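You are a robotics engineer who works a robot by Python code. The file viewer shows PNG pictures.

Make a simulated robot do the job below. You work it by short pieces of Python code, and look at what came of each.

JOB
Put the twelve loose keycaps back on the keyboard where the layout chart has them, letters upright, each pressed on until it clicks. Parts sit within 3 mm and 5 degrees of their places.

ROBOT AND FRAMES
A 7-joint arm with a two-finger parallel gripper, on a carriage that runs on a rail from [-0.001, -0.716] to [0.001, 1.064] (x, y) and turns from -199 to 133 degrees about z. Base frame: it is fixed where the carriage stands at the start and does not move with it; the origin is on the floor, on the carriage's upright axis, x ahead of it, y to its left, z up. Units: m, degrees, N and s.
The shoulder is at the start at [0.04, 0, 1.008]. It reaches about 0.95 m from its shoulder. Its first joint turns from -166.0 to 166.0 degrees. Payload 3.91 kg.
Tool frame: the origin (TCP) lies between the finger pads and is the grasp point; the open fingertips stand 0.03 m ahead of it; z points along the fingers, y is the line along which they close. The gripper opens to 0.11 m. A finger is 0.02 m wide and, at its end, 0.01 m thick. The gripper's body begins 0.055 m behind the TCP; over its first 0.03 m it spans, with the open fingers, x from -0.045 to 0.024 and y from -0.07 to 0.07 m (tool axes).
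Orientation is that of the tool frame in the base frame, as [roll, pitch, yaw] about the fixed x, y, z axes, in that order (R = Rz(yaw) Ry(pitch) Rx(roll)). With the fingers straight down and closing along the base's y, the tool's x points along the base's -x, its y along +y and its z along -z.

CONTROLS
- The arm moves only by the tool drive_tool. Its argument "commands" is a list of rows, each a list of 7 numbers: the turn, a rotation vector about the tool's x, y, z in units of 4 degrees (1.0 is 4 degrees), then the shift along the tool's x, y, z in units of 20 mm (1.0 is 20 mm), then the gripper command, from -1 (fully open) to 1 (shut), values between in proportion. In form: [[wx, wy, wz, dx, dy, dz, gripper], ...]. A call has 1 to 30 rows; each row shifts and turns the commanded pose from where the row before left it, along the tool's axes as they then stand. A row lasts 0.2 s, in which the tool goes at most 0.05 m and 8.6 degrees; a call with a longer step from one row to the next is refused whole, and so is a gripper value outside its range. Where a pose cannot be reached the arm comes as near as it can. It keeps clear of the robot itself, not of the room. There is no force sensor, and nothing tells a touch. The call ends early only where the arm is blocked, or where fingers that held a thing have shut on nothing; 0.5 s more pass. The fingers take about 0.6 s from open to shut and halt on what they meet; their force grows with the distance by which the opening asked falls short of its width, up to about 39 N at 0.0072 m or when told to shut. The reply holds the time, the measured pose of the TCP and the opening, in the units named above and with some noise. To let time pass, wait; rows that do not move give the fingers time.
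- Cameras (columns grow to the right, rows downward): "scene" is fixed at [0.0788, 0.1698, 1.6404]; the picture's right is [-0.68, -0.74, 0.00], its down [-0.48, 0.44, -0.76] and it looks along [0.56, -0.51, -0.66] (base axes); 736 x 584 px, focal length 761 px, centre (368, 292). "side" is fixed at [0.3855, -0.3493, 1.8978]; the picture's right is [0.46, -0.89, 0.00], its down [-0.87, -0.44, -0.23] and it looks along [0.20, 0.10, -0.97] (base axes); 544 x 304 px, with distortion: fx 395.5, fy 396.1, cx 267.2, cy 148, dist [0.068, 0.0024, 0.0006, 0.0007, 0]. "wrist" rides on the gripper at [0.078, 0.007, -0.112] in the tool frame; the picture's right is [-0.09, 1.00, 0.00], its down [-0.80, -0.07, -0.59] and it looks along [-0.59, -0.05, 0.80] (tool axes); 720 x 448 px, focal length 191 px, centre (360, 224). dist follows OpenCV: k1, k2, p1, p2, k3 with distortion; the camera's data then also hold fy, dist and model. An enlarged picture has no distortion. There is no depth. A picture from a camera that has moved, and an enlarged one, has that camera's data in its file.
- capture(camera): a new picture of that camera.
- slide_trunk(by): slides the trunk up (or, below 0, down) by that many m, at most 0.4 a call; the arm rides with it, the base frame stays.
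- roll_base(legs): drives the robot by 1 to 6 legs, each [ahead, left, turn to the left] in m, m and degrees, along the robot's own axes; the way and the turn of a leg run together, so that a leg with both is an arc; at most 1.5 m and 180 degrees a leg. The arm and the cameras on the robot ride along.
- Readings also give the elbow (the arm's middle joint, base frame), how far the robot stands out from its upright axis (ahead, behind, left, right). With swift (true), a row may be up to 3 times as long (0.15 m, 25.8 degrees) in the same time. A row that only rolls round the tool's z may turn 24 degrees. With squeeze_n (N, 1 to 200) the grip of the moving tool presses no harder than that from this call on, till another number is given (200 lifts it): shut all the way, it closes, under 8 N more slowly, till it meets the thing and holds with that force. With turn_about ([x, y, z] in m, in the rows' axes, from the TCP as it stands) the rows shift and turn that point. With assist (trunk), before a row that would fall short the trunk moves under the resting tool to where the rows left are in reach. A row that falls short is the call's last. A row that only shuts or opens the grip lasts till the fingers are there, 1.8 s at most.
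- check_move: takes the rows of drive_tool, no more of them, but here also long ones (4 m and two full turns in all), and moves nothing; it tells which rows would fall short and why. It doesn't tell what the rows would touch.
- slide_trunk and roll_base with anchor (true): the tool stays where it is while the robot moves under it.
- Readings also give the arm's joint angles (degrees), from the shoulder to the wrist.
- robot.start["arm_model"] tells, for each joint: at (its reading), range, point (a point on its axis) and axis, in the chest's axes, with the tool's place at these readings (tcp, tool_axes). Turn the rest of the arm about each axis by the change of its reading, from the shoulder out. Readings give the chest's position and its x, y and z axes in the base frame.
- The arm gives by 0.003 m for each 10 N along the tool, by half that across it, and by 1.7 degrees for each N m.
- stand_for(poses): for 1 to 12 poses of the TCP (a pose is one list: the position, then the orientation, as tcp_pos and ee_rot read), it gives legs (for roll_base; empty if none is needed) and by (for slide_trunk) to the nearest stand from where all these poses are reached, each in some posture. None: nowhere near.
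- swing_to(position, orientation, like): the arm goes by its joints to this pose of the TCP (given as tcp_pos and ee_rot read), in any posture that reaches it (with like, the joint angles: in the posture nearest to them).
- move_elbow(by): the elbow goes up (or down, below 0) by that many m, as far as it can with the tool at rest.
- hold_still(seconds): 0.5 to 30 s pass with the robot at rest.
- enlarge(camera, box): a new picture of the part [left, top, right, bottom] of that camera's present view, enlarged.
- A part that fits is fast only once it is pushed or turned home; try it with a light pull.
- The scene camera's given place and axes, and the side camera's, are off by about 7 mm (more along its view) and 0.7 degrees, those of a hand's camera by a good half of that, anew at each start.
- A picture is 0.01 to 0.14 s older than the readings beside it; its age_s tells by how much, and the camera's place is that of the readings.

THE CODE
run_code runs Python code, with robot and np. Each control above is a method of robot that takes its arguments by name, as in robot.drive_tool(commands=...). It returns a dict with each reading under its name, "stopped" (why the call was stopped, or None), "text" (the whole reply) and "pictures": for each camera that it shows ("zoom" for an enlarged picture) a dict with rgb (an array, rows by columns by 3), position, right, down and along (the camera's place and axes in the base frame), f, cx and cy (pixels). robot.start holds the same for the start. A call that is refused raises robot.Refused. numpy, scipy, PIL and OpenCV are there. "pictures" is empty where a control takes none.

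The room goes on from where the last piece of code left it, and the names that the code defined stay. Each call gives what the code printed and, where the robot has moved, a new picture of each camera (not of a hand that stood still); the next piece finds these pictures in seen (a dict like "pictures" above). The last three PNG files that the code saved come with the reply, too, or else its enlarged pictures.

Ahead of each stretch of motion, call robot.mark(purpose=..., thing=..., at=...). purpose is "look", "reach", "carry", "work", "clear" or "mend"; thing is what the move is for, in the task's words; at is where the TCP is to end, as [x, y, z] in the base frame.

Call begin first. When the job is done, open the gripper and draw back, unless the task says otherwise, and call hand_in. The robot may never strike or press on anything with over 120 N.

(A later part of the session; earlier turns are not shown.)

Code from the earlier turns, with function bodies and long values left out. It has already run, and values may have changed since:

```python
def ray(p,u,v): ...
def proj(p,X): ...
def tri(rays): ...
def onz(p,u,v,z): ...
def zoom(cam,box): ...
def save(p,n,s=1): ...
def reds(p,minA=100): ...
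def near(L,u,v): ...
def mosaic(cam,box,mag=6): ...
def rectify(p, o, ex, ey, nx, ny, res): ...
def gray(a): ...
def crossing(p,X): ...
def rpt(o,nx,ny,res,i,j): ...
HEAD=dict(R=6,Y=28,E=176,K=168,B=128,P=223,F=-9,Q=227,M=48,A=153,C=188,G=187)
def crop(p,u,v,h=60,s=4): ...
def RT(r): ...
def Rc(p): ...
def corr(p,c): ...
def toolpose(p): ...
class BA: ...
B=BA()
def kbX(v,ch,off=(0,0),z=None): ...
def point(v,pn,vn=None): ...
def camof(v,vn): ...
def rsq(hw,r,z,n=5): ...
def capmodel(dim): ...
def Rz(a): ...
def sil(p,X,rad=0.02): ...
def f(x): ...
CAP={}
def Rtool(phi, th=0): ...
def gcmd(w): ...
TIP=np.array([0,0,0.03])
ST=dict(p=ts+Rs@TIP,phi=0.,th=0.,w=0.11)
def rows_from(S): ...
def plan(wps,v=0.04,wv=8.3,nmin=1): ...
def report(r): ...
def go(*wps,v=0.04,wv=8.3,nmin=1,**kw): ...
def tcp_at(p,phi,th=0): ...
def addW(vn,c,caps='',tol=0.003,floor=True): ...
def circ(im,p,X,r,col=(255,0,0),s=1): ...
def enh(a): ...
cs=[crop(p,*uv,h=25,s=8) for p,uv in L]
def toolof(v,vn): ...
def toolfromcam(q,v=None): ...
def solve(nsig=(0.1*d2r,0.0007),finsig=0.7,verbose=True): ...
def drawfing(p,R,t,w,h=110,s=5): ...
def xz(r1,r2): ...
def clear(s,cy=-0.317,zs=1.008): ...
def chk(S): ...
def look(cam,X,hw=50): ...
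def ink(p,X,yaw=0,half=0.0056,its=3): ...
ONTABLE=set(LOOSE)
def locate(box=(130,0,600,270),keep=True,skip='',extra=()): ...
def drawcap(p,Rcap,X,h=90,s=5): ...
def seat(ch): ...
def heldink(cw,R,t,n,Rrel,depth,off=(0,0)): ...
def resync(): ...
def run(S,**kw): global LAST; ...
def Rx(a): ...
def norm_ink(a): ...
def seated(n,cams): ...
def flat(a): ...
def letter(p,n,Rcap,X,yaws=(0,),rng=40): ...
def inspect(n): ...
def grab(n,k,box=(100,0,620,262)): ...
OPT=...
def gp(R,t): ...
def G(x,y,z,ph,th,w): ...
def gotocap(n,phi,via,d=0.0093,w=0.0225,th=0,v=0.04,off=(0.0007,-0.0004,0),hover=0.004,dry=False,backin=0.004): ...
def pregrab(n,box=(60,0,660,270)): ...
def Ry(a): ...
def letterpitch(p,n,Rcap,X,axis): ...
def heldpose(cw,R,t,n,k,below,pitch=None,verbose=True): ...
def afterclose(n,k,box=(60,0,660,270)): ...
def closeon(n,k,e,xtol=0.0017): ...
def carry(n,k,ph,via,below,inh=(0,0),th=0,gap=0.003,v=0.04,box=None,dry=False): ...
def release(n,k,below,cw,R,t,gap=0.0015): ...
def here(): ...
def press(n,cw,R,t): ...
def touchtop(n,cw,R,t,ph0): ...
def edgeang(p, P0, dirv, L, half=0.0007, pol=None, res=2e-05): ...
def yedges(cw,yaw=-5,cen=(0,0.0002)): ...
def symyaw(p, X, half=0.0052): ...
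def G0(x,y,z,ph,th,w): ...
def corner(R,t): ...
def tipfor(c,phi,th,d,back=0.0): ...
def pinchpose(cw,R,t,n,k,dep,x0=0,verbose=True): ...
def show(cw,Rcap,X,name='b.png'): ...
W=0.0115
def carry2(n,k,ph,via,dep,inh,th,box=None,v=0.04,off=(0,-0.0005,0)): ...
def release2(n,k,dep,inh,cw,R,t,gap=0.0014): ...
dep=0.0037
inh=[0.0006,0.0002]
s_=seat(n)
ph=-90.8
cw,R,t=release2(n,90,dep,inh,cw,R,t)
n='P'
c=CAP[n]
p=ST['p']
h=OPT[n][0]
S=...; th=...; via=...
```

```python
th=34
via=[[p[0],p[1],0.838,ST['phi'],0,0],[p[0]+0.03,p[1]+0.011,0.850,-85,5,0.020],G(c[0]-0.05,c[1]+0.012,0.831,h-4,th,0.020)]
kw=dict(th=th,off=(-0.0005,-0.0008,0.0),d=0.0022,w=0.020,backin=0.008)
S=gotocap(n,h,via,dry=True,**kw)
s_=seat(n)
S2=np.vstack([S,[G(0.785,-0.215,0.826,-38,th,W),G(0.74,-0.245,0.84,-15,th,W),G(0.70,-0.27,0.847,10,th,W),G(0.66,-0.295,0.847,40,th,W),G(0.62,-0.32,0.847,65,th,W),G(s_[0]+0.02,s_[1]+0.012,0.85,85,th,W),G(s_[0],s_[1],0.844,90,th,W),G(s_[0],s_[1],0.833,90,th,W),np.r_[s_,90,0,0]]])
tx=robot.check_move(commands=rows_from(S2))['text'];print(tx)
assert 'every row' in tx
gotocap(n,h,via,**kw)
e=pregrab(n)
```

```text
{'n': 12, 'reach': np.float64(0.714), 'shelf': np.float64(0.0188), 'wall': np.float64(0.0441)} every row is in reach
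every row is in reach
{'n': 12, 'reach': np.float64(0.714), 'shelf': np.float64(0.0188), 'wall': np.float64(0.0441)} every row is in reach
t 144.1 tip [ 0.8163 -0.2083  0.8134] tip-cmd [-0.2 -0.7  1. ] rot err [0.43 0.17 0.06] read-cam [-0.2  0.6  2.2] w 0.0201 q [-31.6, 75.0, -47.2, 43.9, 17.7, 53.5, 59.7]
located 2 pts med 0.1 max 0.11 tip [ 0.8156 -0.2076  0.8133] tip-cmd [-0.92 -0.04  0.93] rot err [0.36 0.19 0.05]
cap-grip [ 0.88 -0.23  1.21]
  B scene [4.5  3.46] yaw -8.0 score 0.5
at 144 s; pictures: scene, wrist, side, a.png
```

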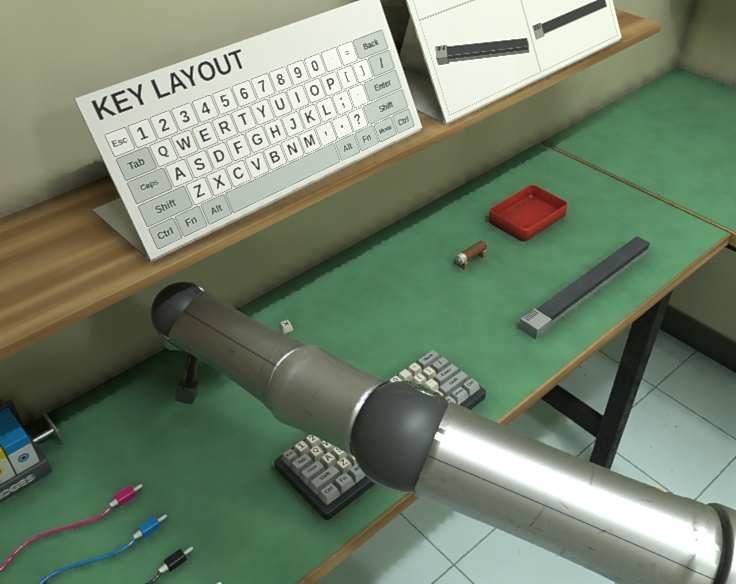

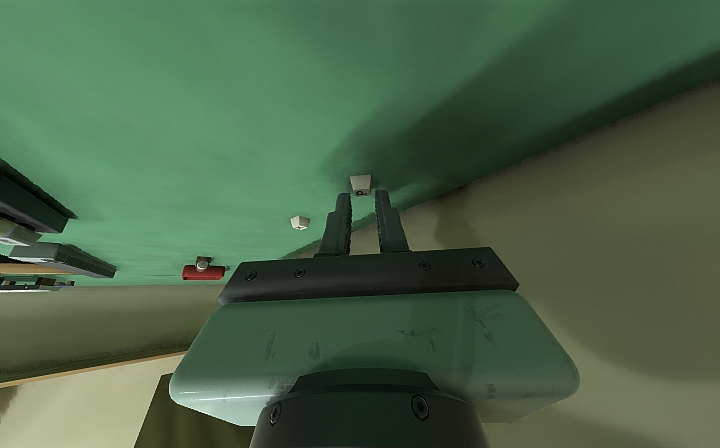

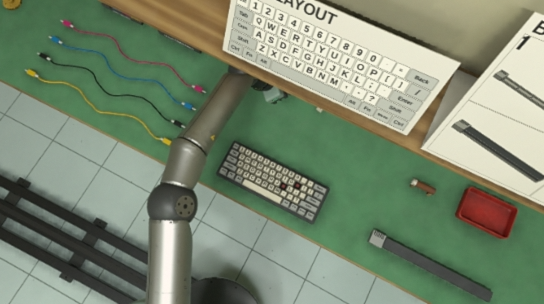

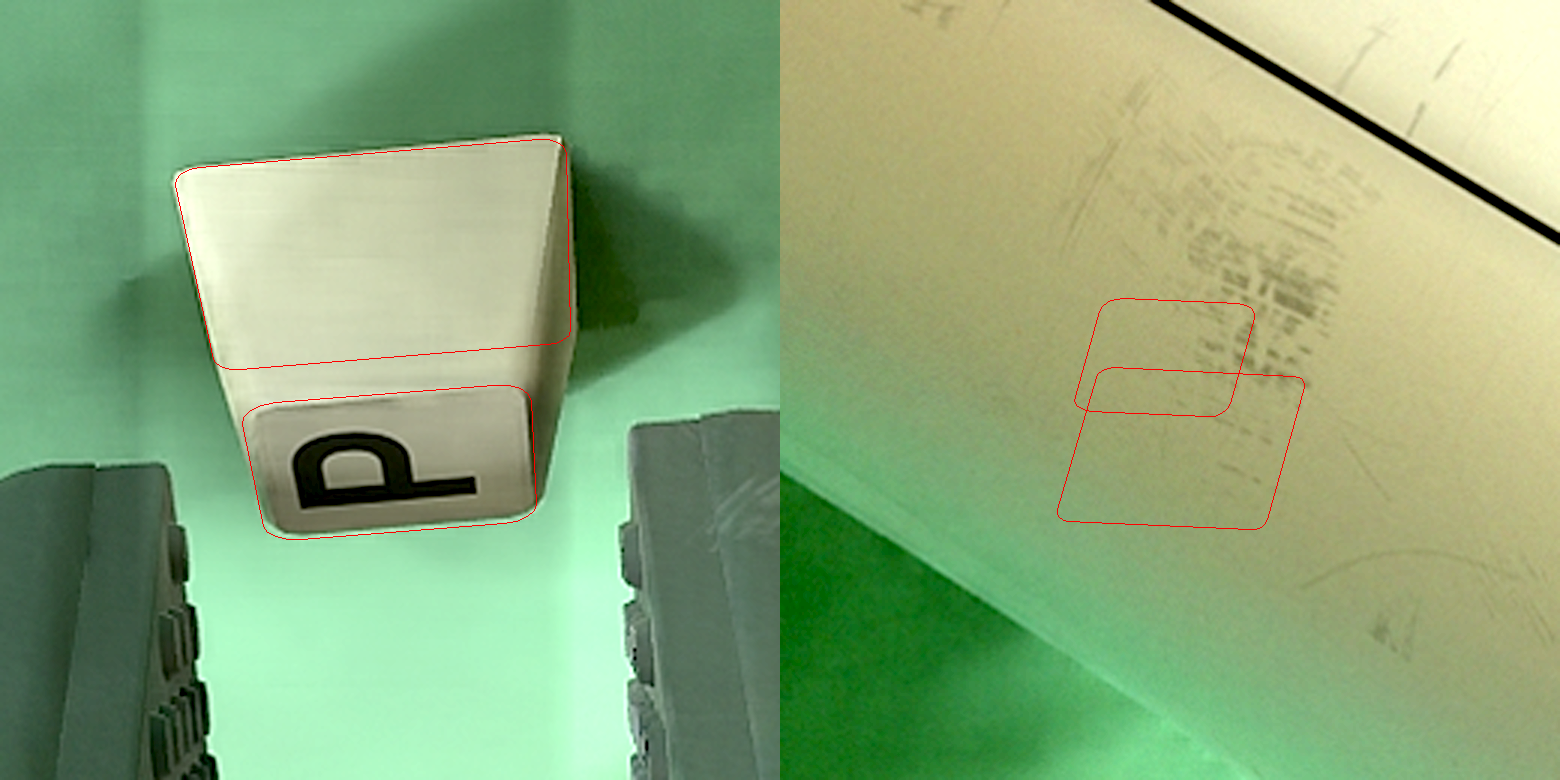

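```python
p=ST['p']+Rz(h)@np.array([0,-0.0002,-0.0015])
ONTABLE.discard(n)
run([np.r_[p,h,th,0.020],np.r_[p,h,th,W]])
cw,R,t=locate(box=(240,100,480,250))
dep=0.0034
Rcap,X,y,sc,e2=pinchpose(cw,R,t,n,-90,dep,0.0008);print((X-c)*1000)
show(cw,Rcap,X)
```

```text
STOPPED stopped in row 2: the held thing left the tool; the commanded pose is now the measured one stopped in row 2: the held thing left the tool; the commanded pose is now the measured one
t 145.6 tip [ 0.8157 -0.2097  0.8148] tip-cmd [-0.6 -2.   3.9] rot err [ 0.28  0.02 -0.02] read-cam [-0.5  1.5  1.7] w 0.0111 q [-31.9, 74.6, -47.3, 44.7, 17.6, 53.1, 59.6]
NO FEATURES
pinched: top centre in hand [ 2.19 -2.32  3.4 ] yaw -0.41 score 0.31 pitch 3.3
[-0.9811 -4.5682  3.2332]
at 146 s; pictures: scene, wrist, side, b.png
```

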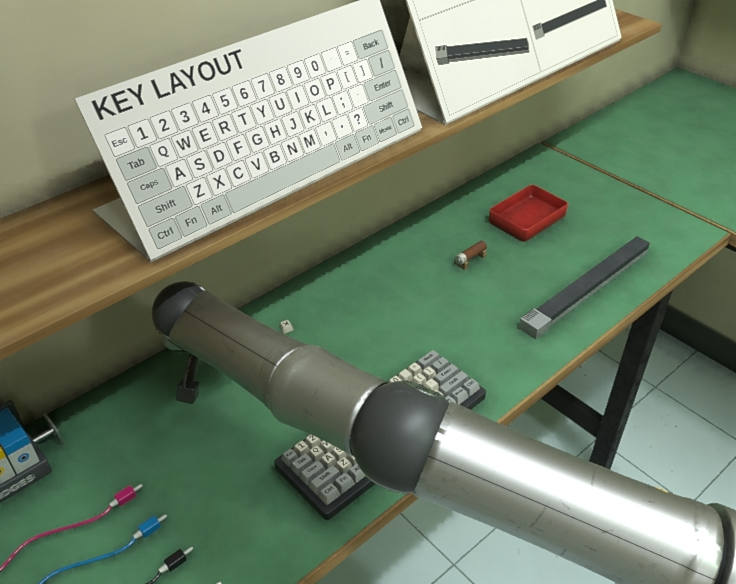

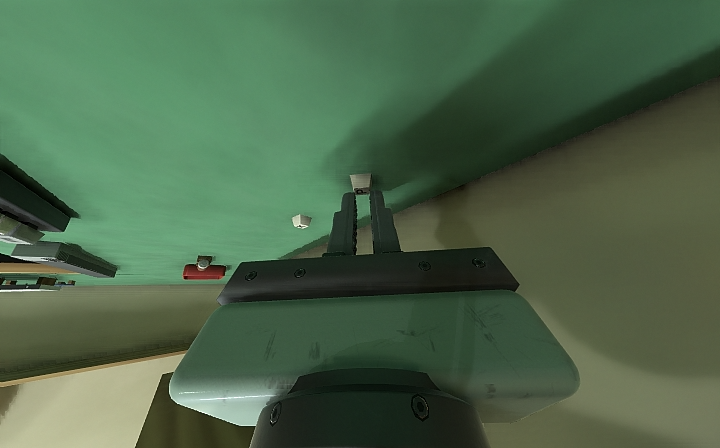

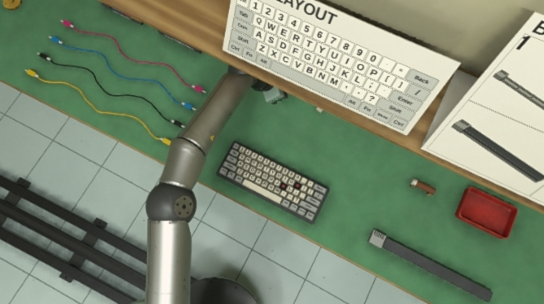

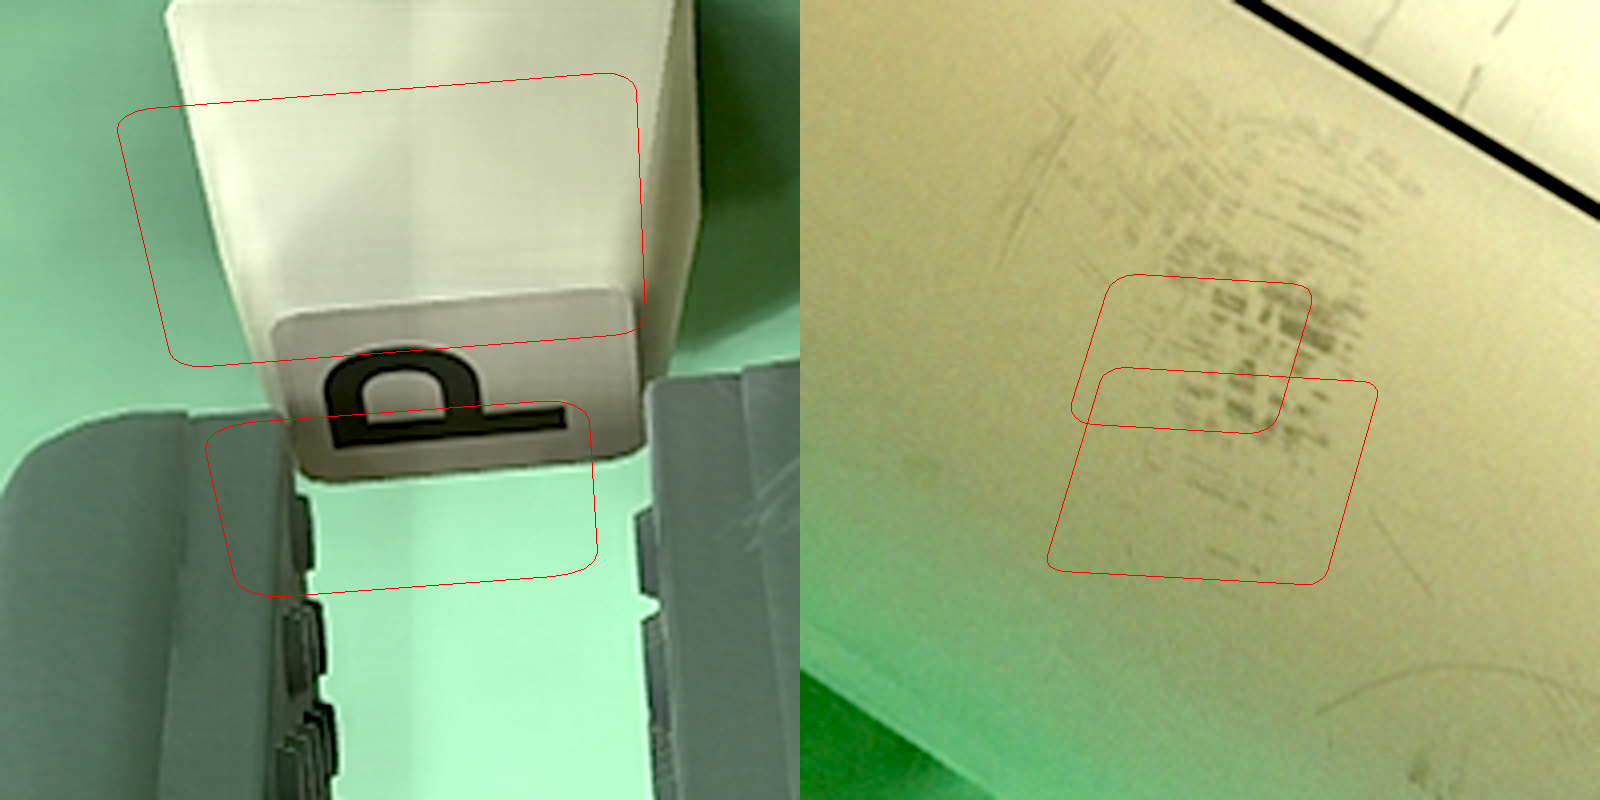

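```python
ONTABLE.add('P')
cw,R,t=locate(box=(0,100,480,280));e=Rz(h).T@(c-gp(R,t));print(e*1000)
X,y,sc=letter(cw,'P',Rz(HEAD['P']),c,yaws=(-6,0,6));print((X-c)*1000,y,sc)
save(np.hstack([drawcap(cw,Rz(h+y),c,s=3,h=130),drawcap(cw,Rz(h+2),c,s=3,h=130)]),'a.png')
```

```text
NO FEATURES
[-0.4264  1.5125  0.1456]
[-0.7195 -1.814   0.    ] -0.4271093712304719 0.9842346
at 146 s; pictures: a.png
```

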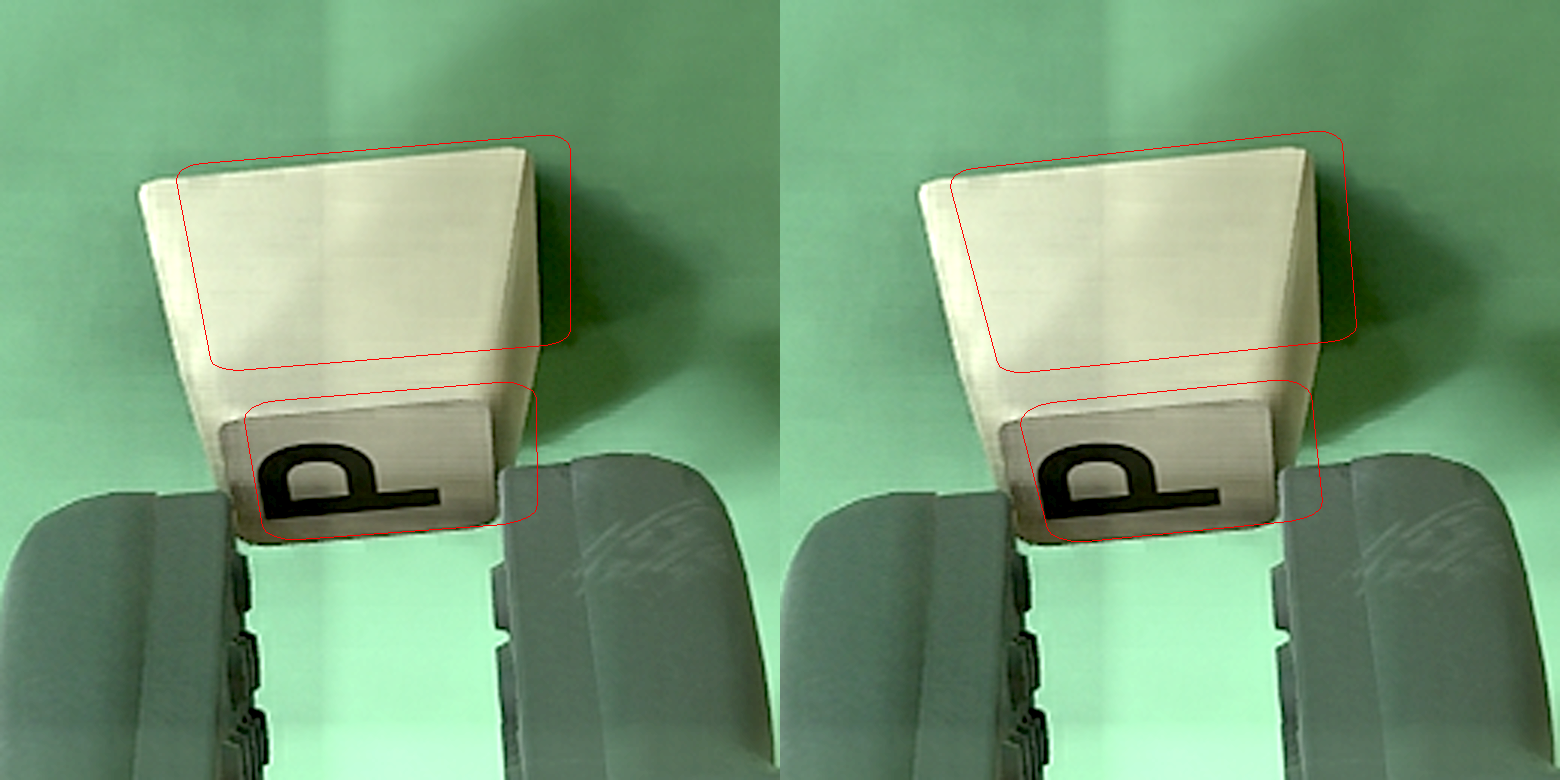

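```python
tipnow=t+R@TIP
ST['p']=tipnow-np.array([-0.0002,-0.0007,0.001])
def relcap(n,box=(300,140,420,230)):
    p=mosaic('wrist',box);cw=corr(p,B.v['W']);R,t=toolfromcam(cw)
    X,y,sc=letter(cw,n,Rz(HEAD[n]),CAP[n],yaws=(-6,0,6));e=Rz(ST['phi']).T@(X-gp(R,t))
    print('cap-grip',(e*1000).round(2),'yaw',round(y,2),'score',round(float(sc),2),'X-CAP',((X-CAP[n])*1000).round(2))
    save(drawcap(cw,Rz(HEAD[n]+y),X,s=3,h=130),'a.png')
    return e,X
CAP['P']=X.copy();c=CAP['P'];ONTABLE.discard('P')
robot.mark(purpose='mend',thing='keycap P',at=tcp_at(tipfor(c,h,th,0.003),h,th))
p0=ST['p'].copy();p=p0+Rz(h)@np.array([-0.0004,-0.0002,-0.0029])
run([np.r_[p0,h,th,0.020],np.r_[p,h,th,0.020]])
e,X=relcap('P')
```

```text
t 146.6 tip [ 0.8148 -0.2093  0.8123] tip-cmd [-0.2 -0.3  1.8] rot err [0.29 0.1  0.06] read-cam [ 0.5 -0.4  1.3] w 0.0201 q [-31.9, 74.8, -47.2, 44.8, 17.6, 52.9, 59.7]
cap-grip [ 1.57 -0.2   2.22] yaw -0.26 score 0.98 X-CAP [ 0.4  -0.28  0.  ]
at 147 s; pictures: scene, wrist, side, a.png
```

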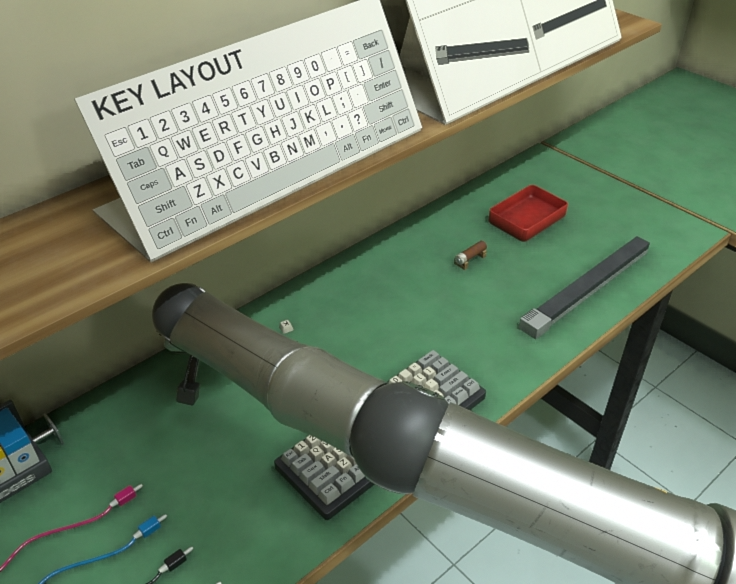

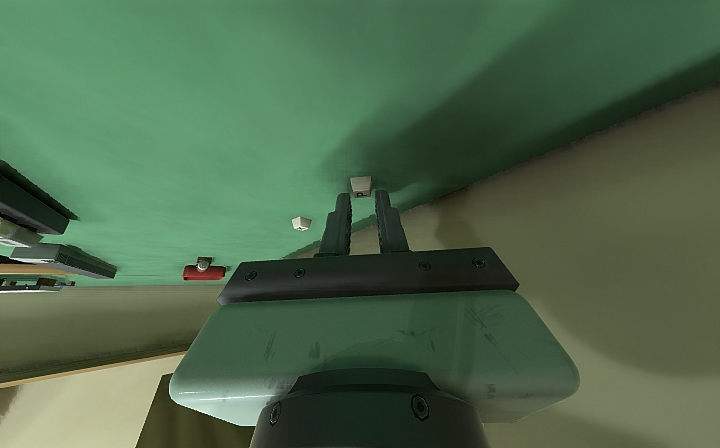

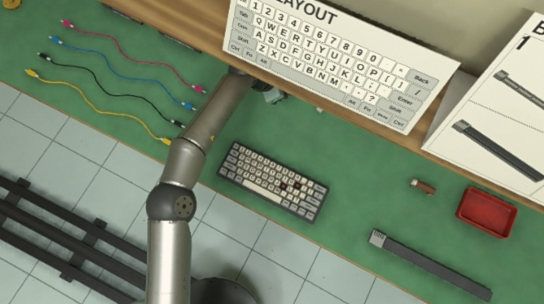

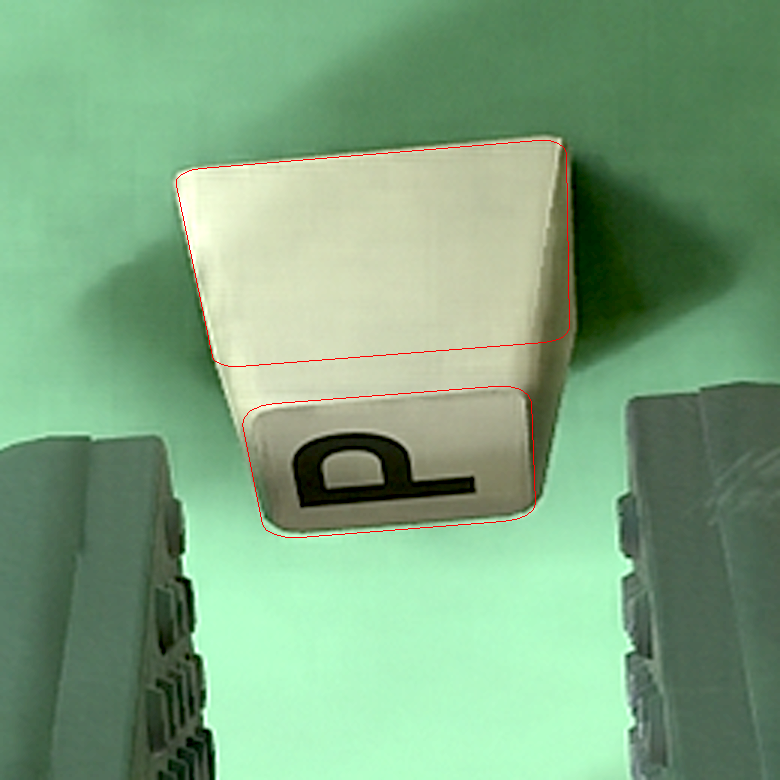

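```python
p=ST['p']+Rz(h)@np.array([0.0005,0.0,-0.0011])
run([np.r_[p,h,th,0.020]])
e,X=relcap('P')
if abs(e[1])<0.00055 and 0.0026<e[2]<0.004:
    run([np.r_[p,h,th,W]])
    cw=corr(mosaic('wrist',(300,140,420,230)),B.v['W']);R,t=toolfromcam(cw)
    dep=e[2]+0.0004
    Rcap,X,y,sc,e2=pinchpose(cw,R,t,n,-90,dep,e[0]);print((X-c)*1000)
    show(cw,Rcap,X)
```

```text
t 146.9 tip [ 0.815  -0.2096  0.8103] tip-cmd [-0.3 -0.3  0.9] rot err [ 0.22  0.03 -0.02] read-cam [-0.4  0.9  2.5] w 0.0201 q [-31.9, 74.9, -47.2, 44.8, 17.6, 52.8, 59.7]
cap-grip [-0.23 -0.12  4.29] yaw -0.17 score 0.98 X-CAP [-0.53  0.75  0.  ]
at 147 s; pictures: scene, wrist, side, a.png
```

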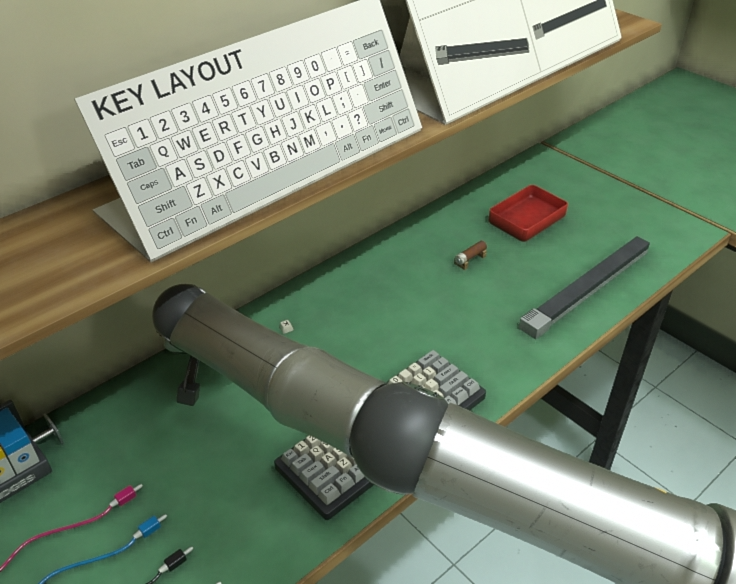

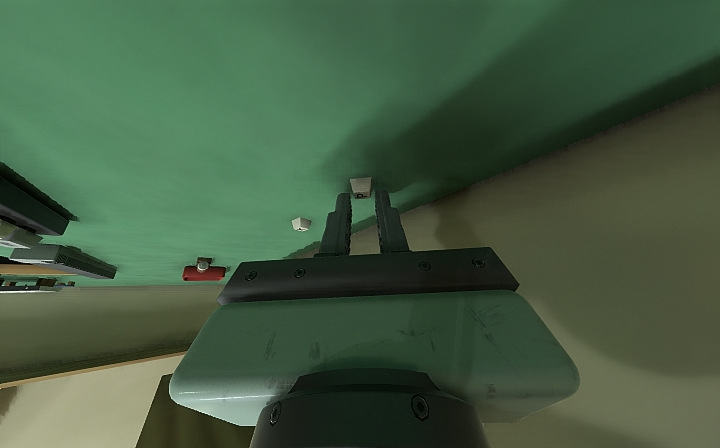

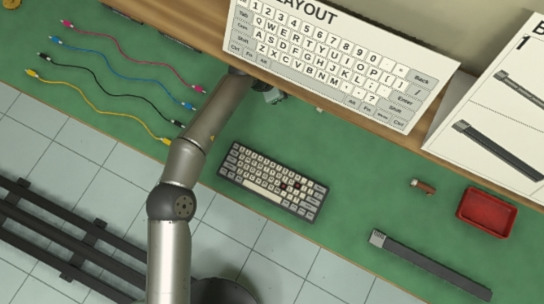

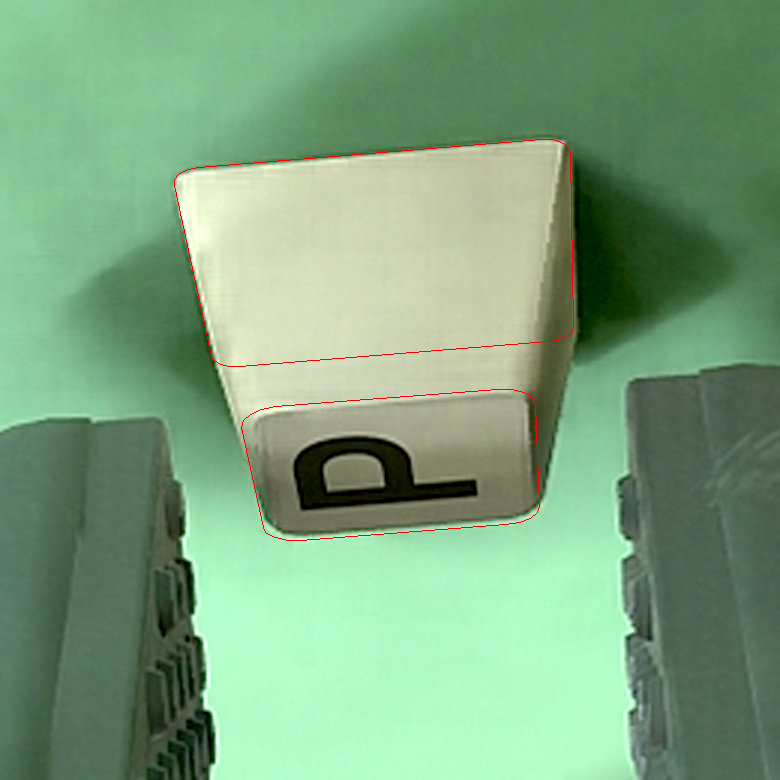

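```python
run([np.r_[p,h,th,W]])
cw=corr(mosaic('wrist',(300,140,420,230)),B.v['W']);R,t=toolfromcam(cw)
dep=0.0040
Rcap,X,y,sc,e2=pinchpose(cw,R,t,n,-90,dep,0.0007);print((X-c)*1000)
show(cw,Rcap,X)
```

```text
t 147.5 tip [ 0.815  -0.2096  0.8103] tip-cmd [-0.3 -0.3  0.9] rot err [ 0.23  0.03 -0.02] read-cam [-0.5  1.   2.4] w 0.0134 q [-32.0, 74.9, -47.2, 44.8, 17.6, 52.8, 59.7]
pinched: top centre in hand [ 0.53 -0.1   4.  ] yaw -0.02 score 0.99 pitch -0.2
[ 0.0134  0.2026 -0.3001]
at 148 s; pictures: scene, wrist, side, b.png
```

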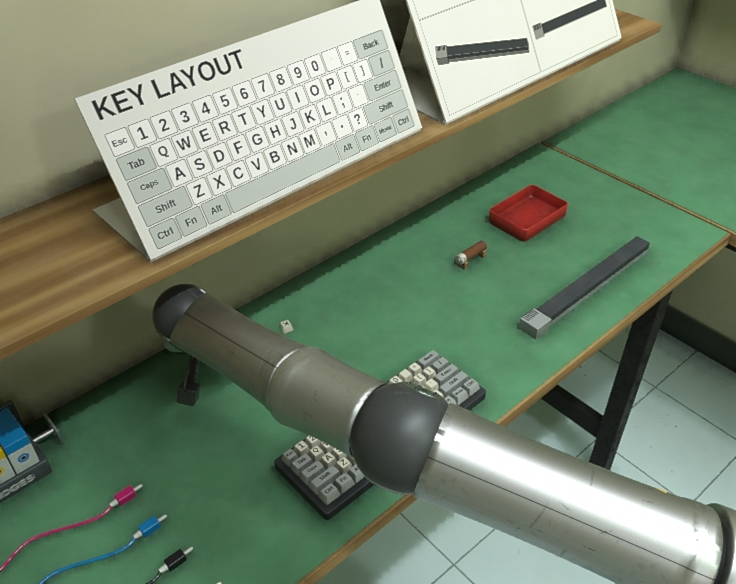

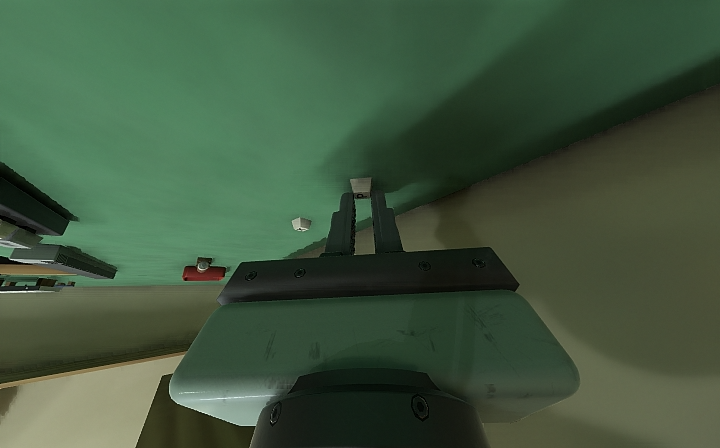

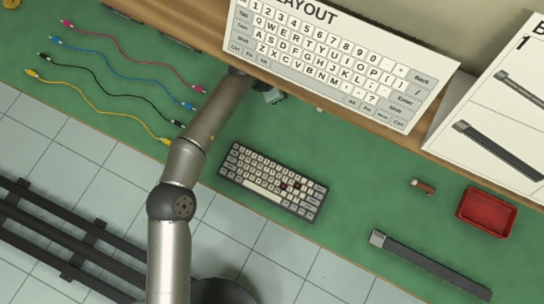

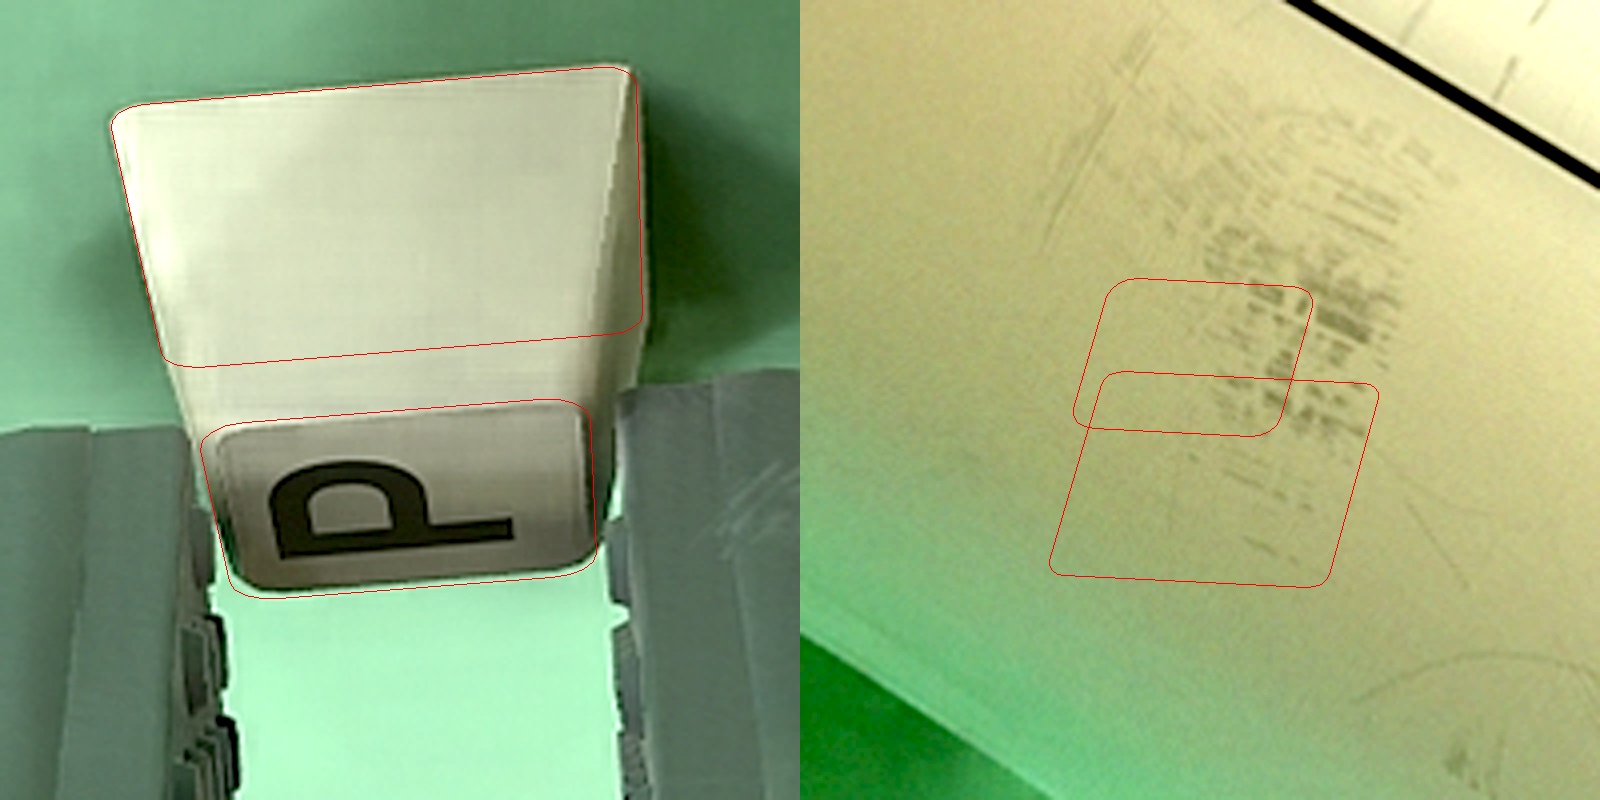

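```python
dep=0.0038;inh=[0.0005,-0.0001];s_=seat(n);ph=89.6
via=[G(c[0]-0.025,c[1]-0.012,0.826,h+8,th,W),G(0.68,-0.283,0.847,25,th,W),G(s_[0]+0.02,s_[1]+0.012,0.851,ph-5,th,W)]
print(chk(plan(via)))
cw,R,t=carry2(n,-90,ph,via,dep,inh,th,off=(-0.0003,-0.0003,0),box=(200,20,520,260))
```

```text
{'n': 18, 'reach': np.float64(0.697), 'shelf': np.float64(0.0205), 'wall': np.float64(0.0573)}
{'n': 19, 'reach': np.float64(0.697), 'shelf': np.float64(0.0205), 'wall': np.float64(0.0573)} every row is in reach
t 151.7 tip [ 0.568  -0.344   0.8413] tip-cmd [0.5 1.  0.2] rot err [ 0.2  -0.15 -0.14] read-cam [-0.9 -1.1  2.2] w 0.0133 q [54.5, 55.9, 56.4, 96.2, -12.7, 52.8, -92.4]
located 6 pts med 0.1 max 0.67 tip [ 0.5683 -0.3455  0.8415] tip-cmd [ 0.71 -0.51  0.48] rot err [ 0.27 -0.2  -0.07]
pinched: top centre in hand [ 0.2  -0.07  3.8 ] yaw -0.2 score 0.99 pitch -0.0
top-seat [ 0.9737 -0.4975  8.2396] world yaw [ 0.27 -0.2  -0.67]
at 152 s; pictures: scene, wrist, side, b.png
```

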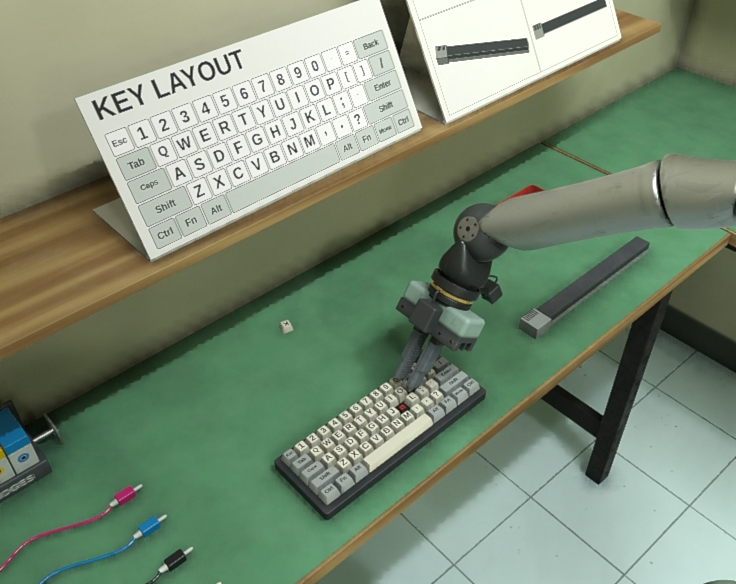

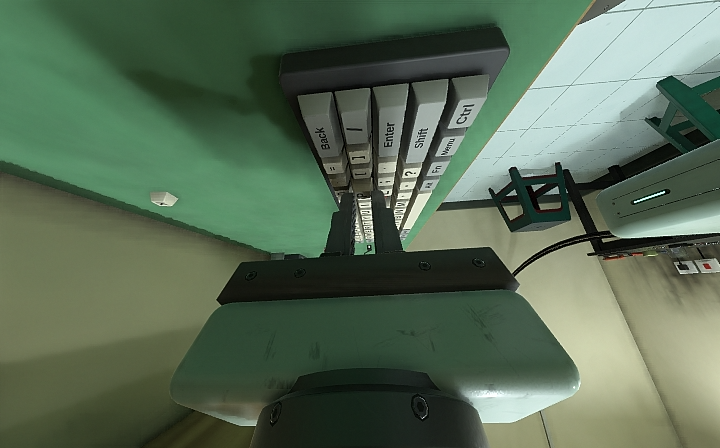

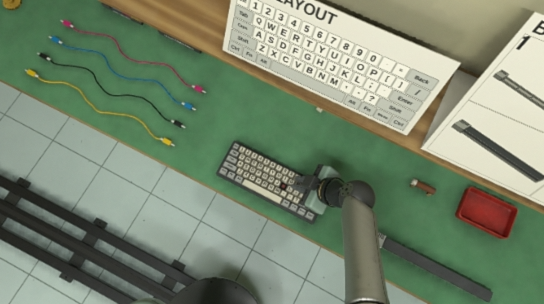

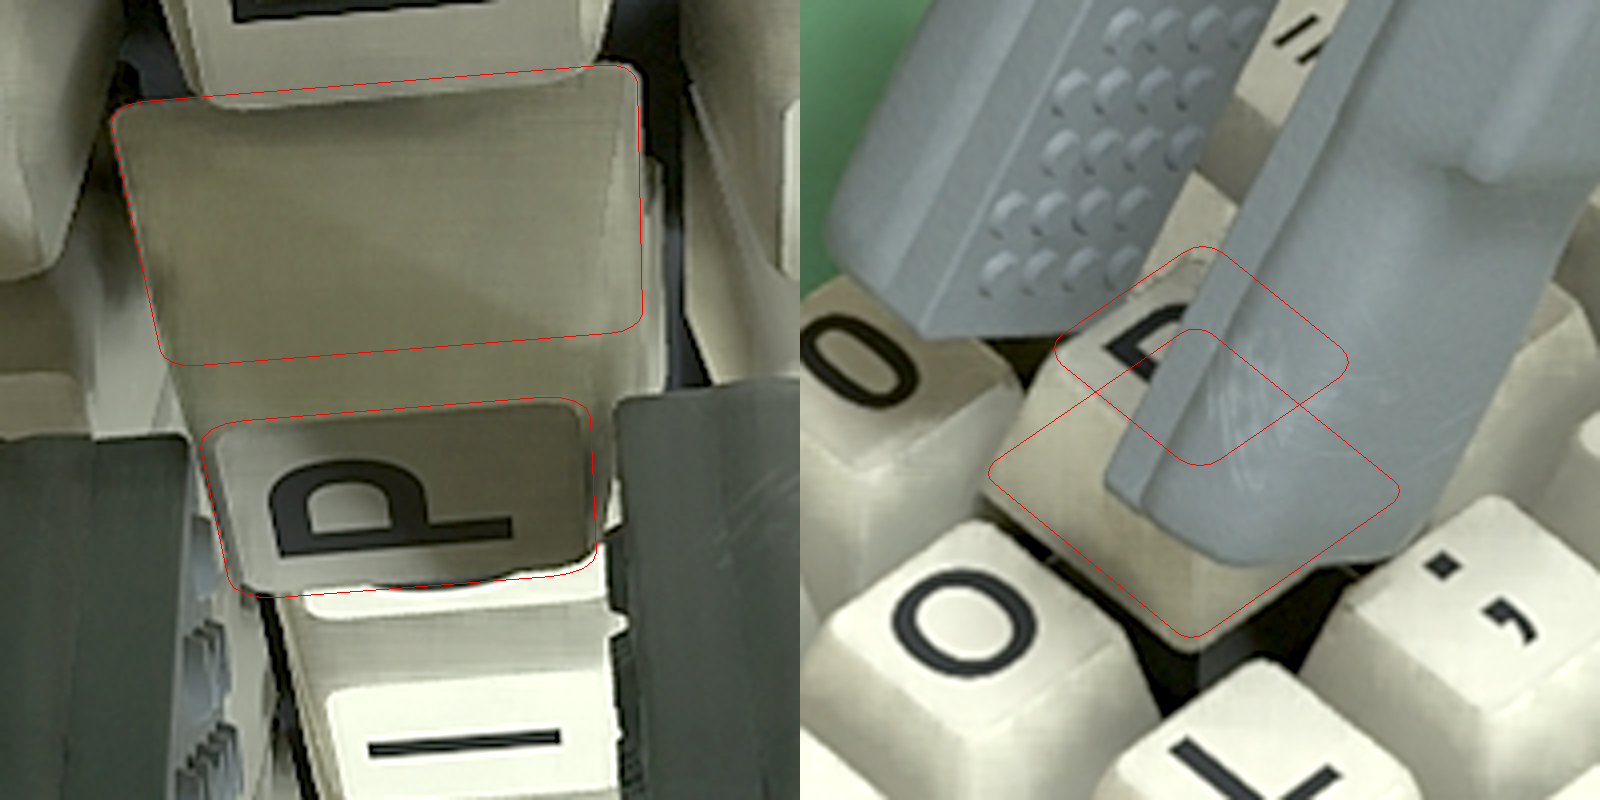

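```python
KBOX=(200,20,520,260);dep=0.0034
cw,R,t=release2(n,-90,dep,inh,cw,R,t)
```

```text
corr [-1.02 -0.27 -3.04]
t 152.6 tip [ 0.5678 -0.3448  0.8382] tip-cmd [1.3 0.5 0.2] rot err [ 0.21 -0.18 -0.04] read-cam [-1.  -1.5  2.7] w 0.0194 q [54.4, 56.1, 56.2, 96.3, -12.8, 52.5, -92.4]
located 8 pts med 0.1 max 0.68 tip [ 0.5678 -0.3456  0.8386] tip-cmd [ 1.2  -0.36  0.6 ] rot err [ 0.2  -0.17 -0.08]
  P wrist [0.44 2.19] yaw -0.9 score 0.98
  P scene [ 1.   -0.82] yaw -3.4 score 0.62
at 153 s; pictures: scene, wrist, side, a.png
```

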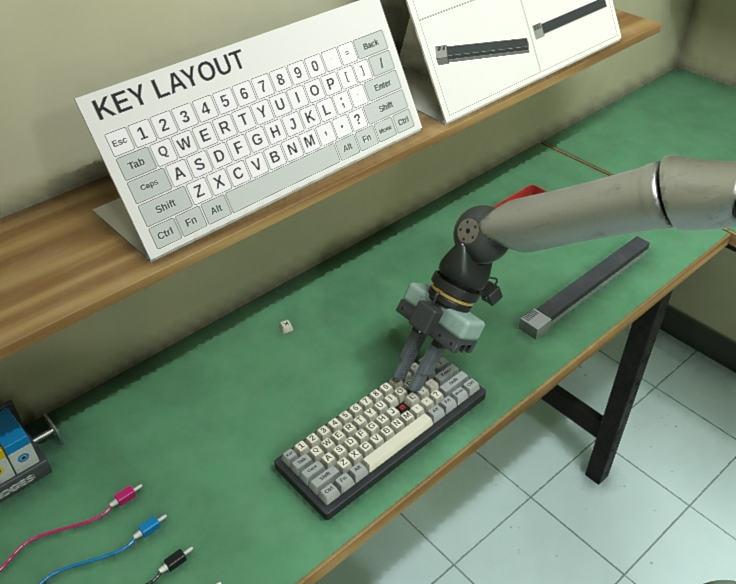

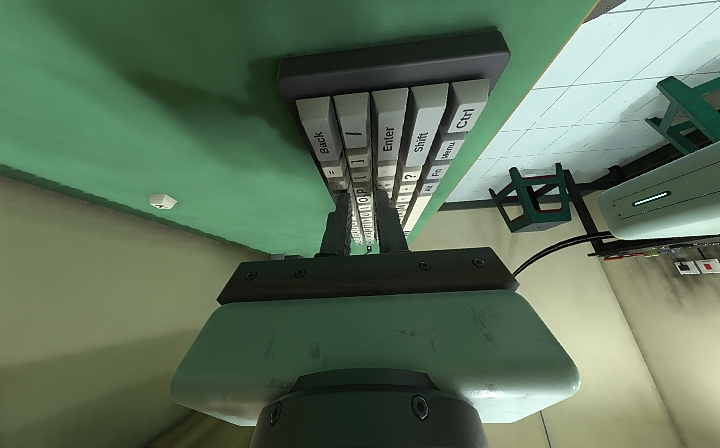

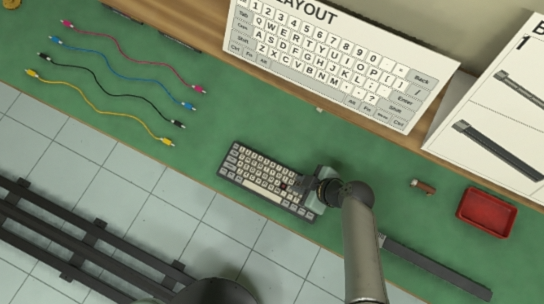

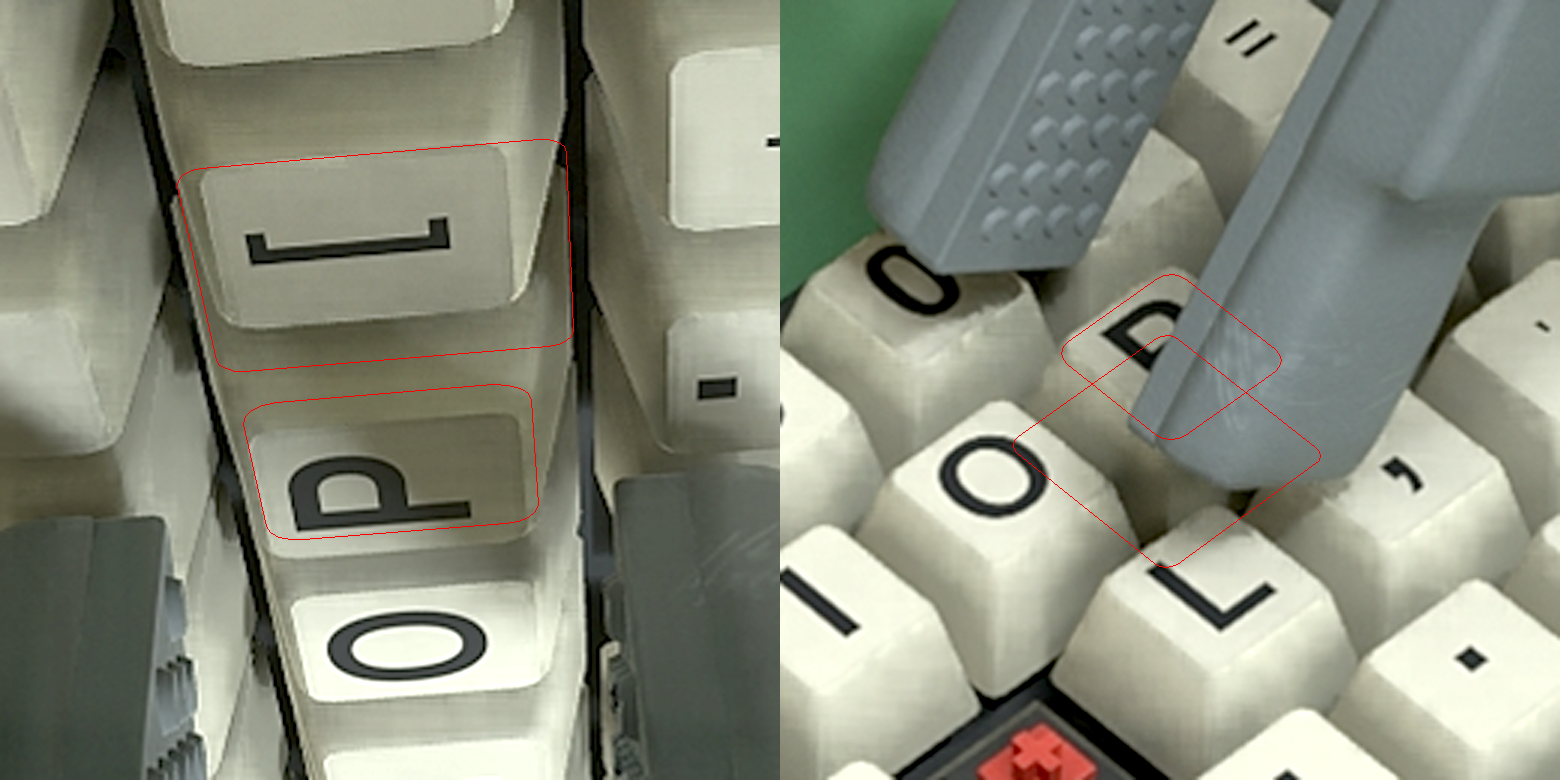

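```python
press('P',cw,R,t)
print(LAST['text'])
n='K';c=CAP[n];print(c,HEAD[n],OPT[n],seat(n))
p=ST['p'];h=OPT[n][0]
for th in (-24,-26,-28,-30,-32):
    via=[[p[0],p[1],0.838,ST['phi'],0,0],[p[0]+0.025,p[1]+0.004,0.850,98,-4,0.020],G(c[0]-0.045,c[1]+0.002,0.831,h-8,th,0.020)]
    S=gotocap(n,h,via,th=th,off=(-0.001,-0.001,-0.000),d=0.0028,w=0.020,backin=0.008,dry=True)
    print(th,clear(G(*(seat(n)+[0,0,0.015]),0,th,W)))
print(S.round(4))
seated('B',[look('scene',seat('B'))])
cs=look('scene',c);print(letter(cs,'K',Rz(HEAD['K']),c,yaws=(-6,0,6)))
save(drawcap(cs,Rz(h),c,s=3,h=130),'a.png')
```

```text
t 154.6 tip [ 0.5672 -0.354   0.8328] tip-cmd [ 1.1 -1.3  7. ] rot err [ 0.1   0.07 -0.18] read-cam [-1.7  1.6  0.6] w 0.0001 q [31.7, 41.0, 37.7, 100.4, -31.6, 49.8, -68.8]
located 1 pts med 0.01 max 0.01 tip [ 0.5671 -0.3539  0.833 ] tip-cmd [ 1.01 -1.16  7.15] rot err [ 0.11  0.07 -0.18]
PRESSED P tip-seat [-0.19 -0.8   1.54]
Traceback (most recent call last):
  File "code97", line 1, in <module>
    press('P',cw,R,t)
    ~~~~~^^^^^^^^^^^^
  File "code56", line 11, in press
    assert e[2]<0.75
           ^^^^^^^^^
AssertionError
at 155 s; pictures: scene, wrist, side, 2024_zoom.png, 2025_zoom.png, 2026_zoom.png
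```

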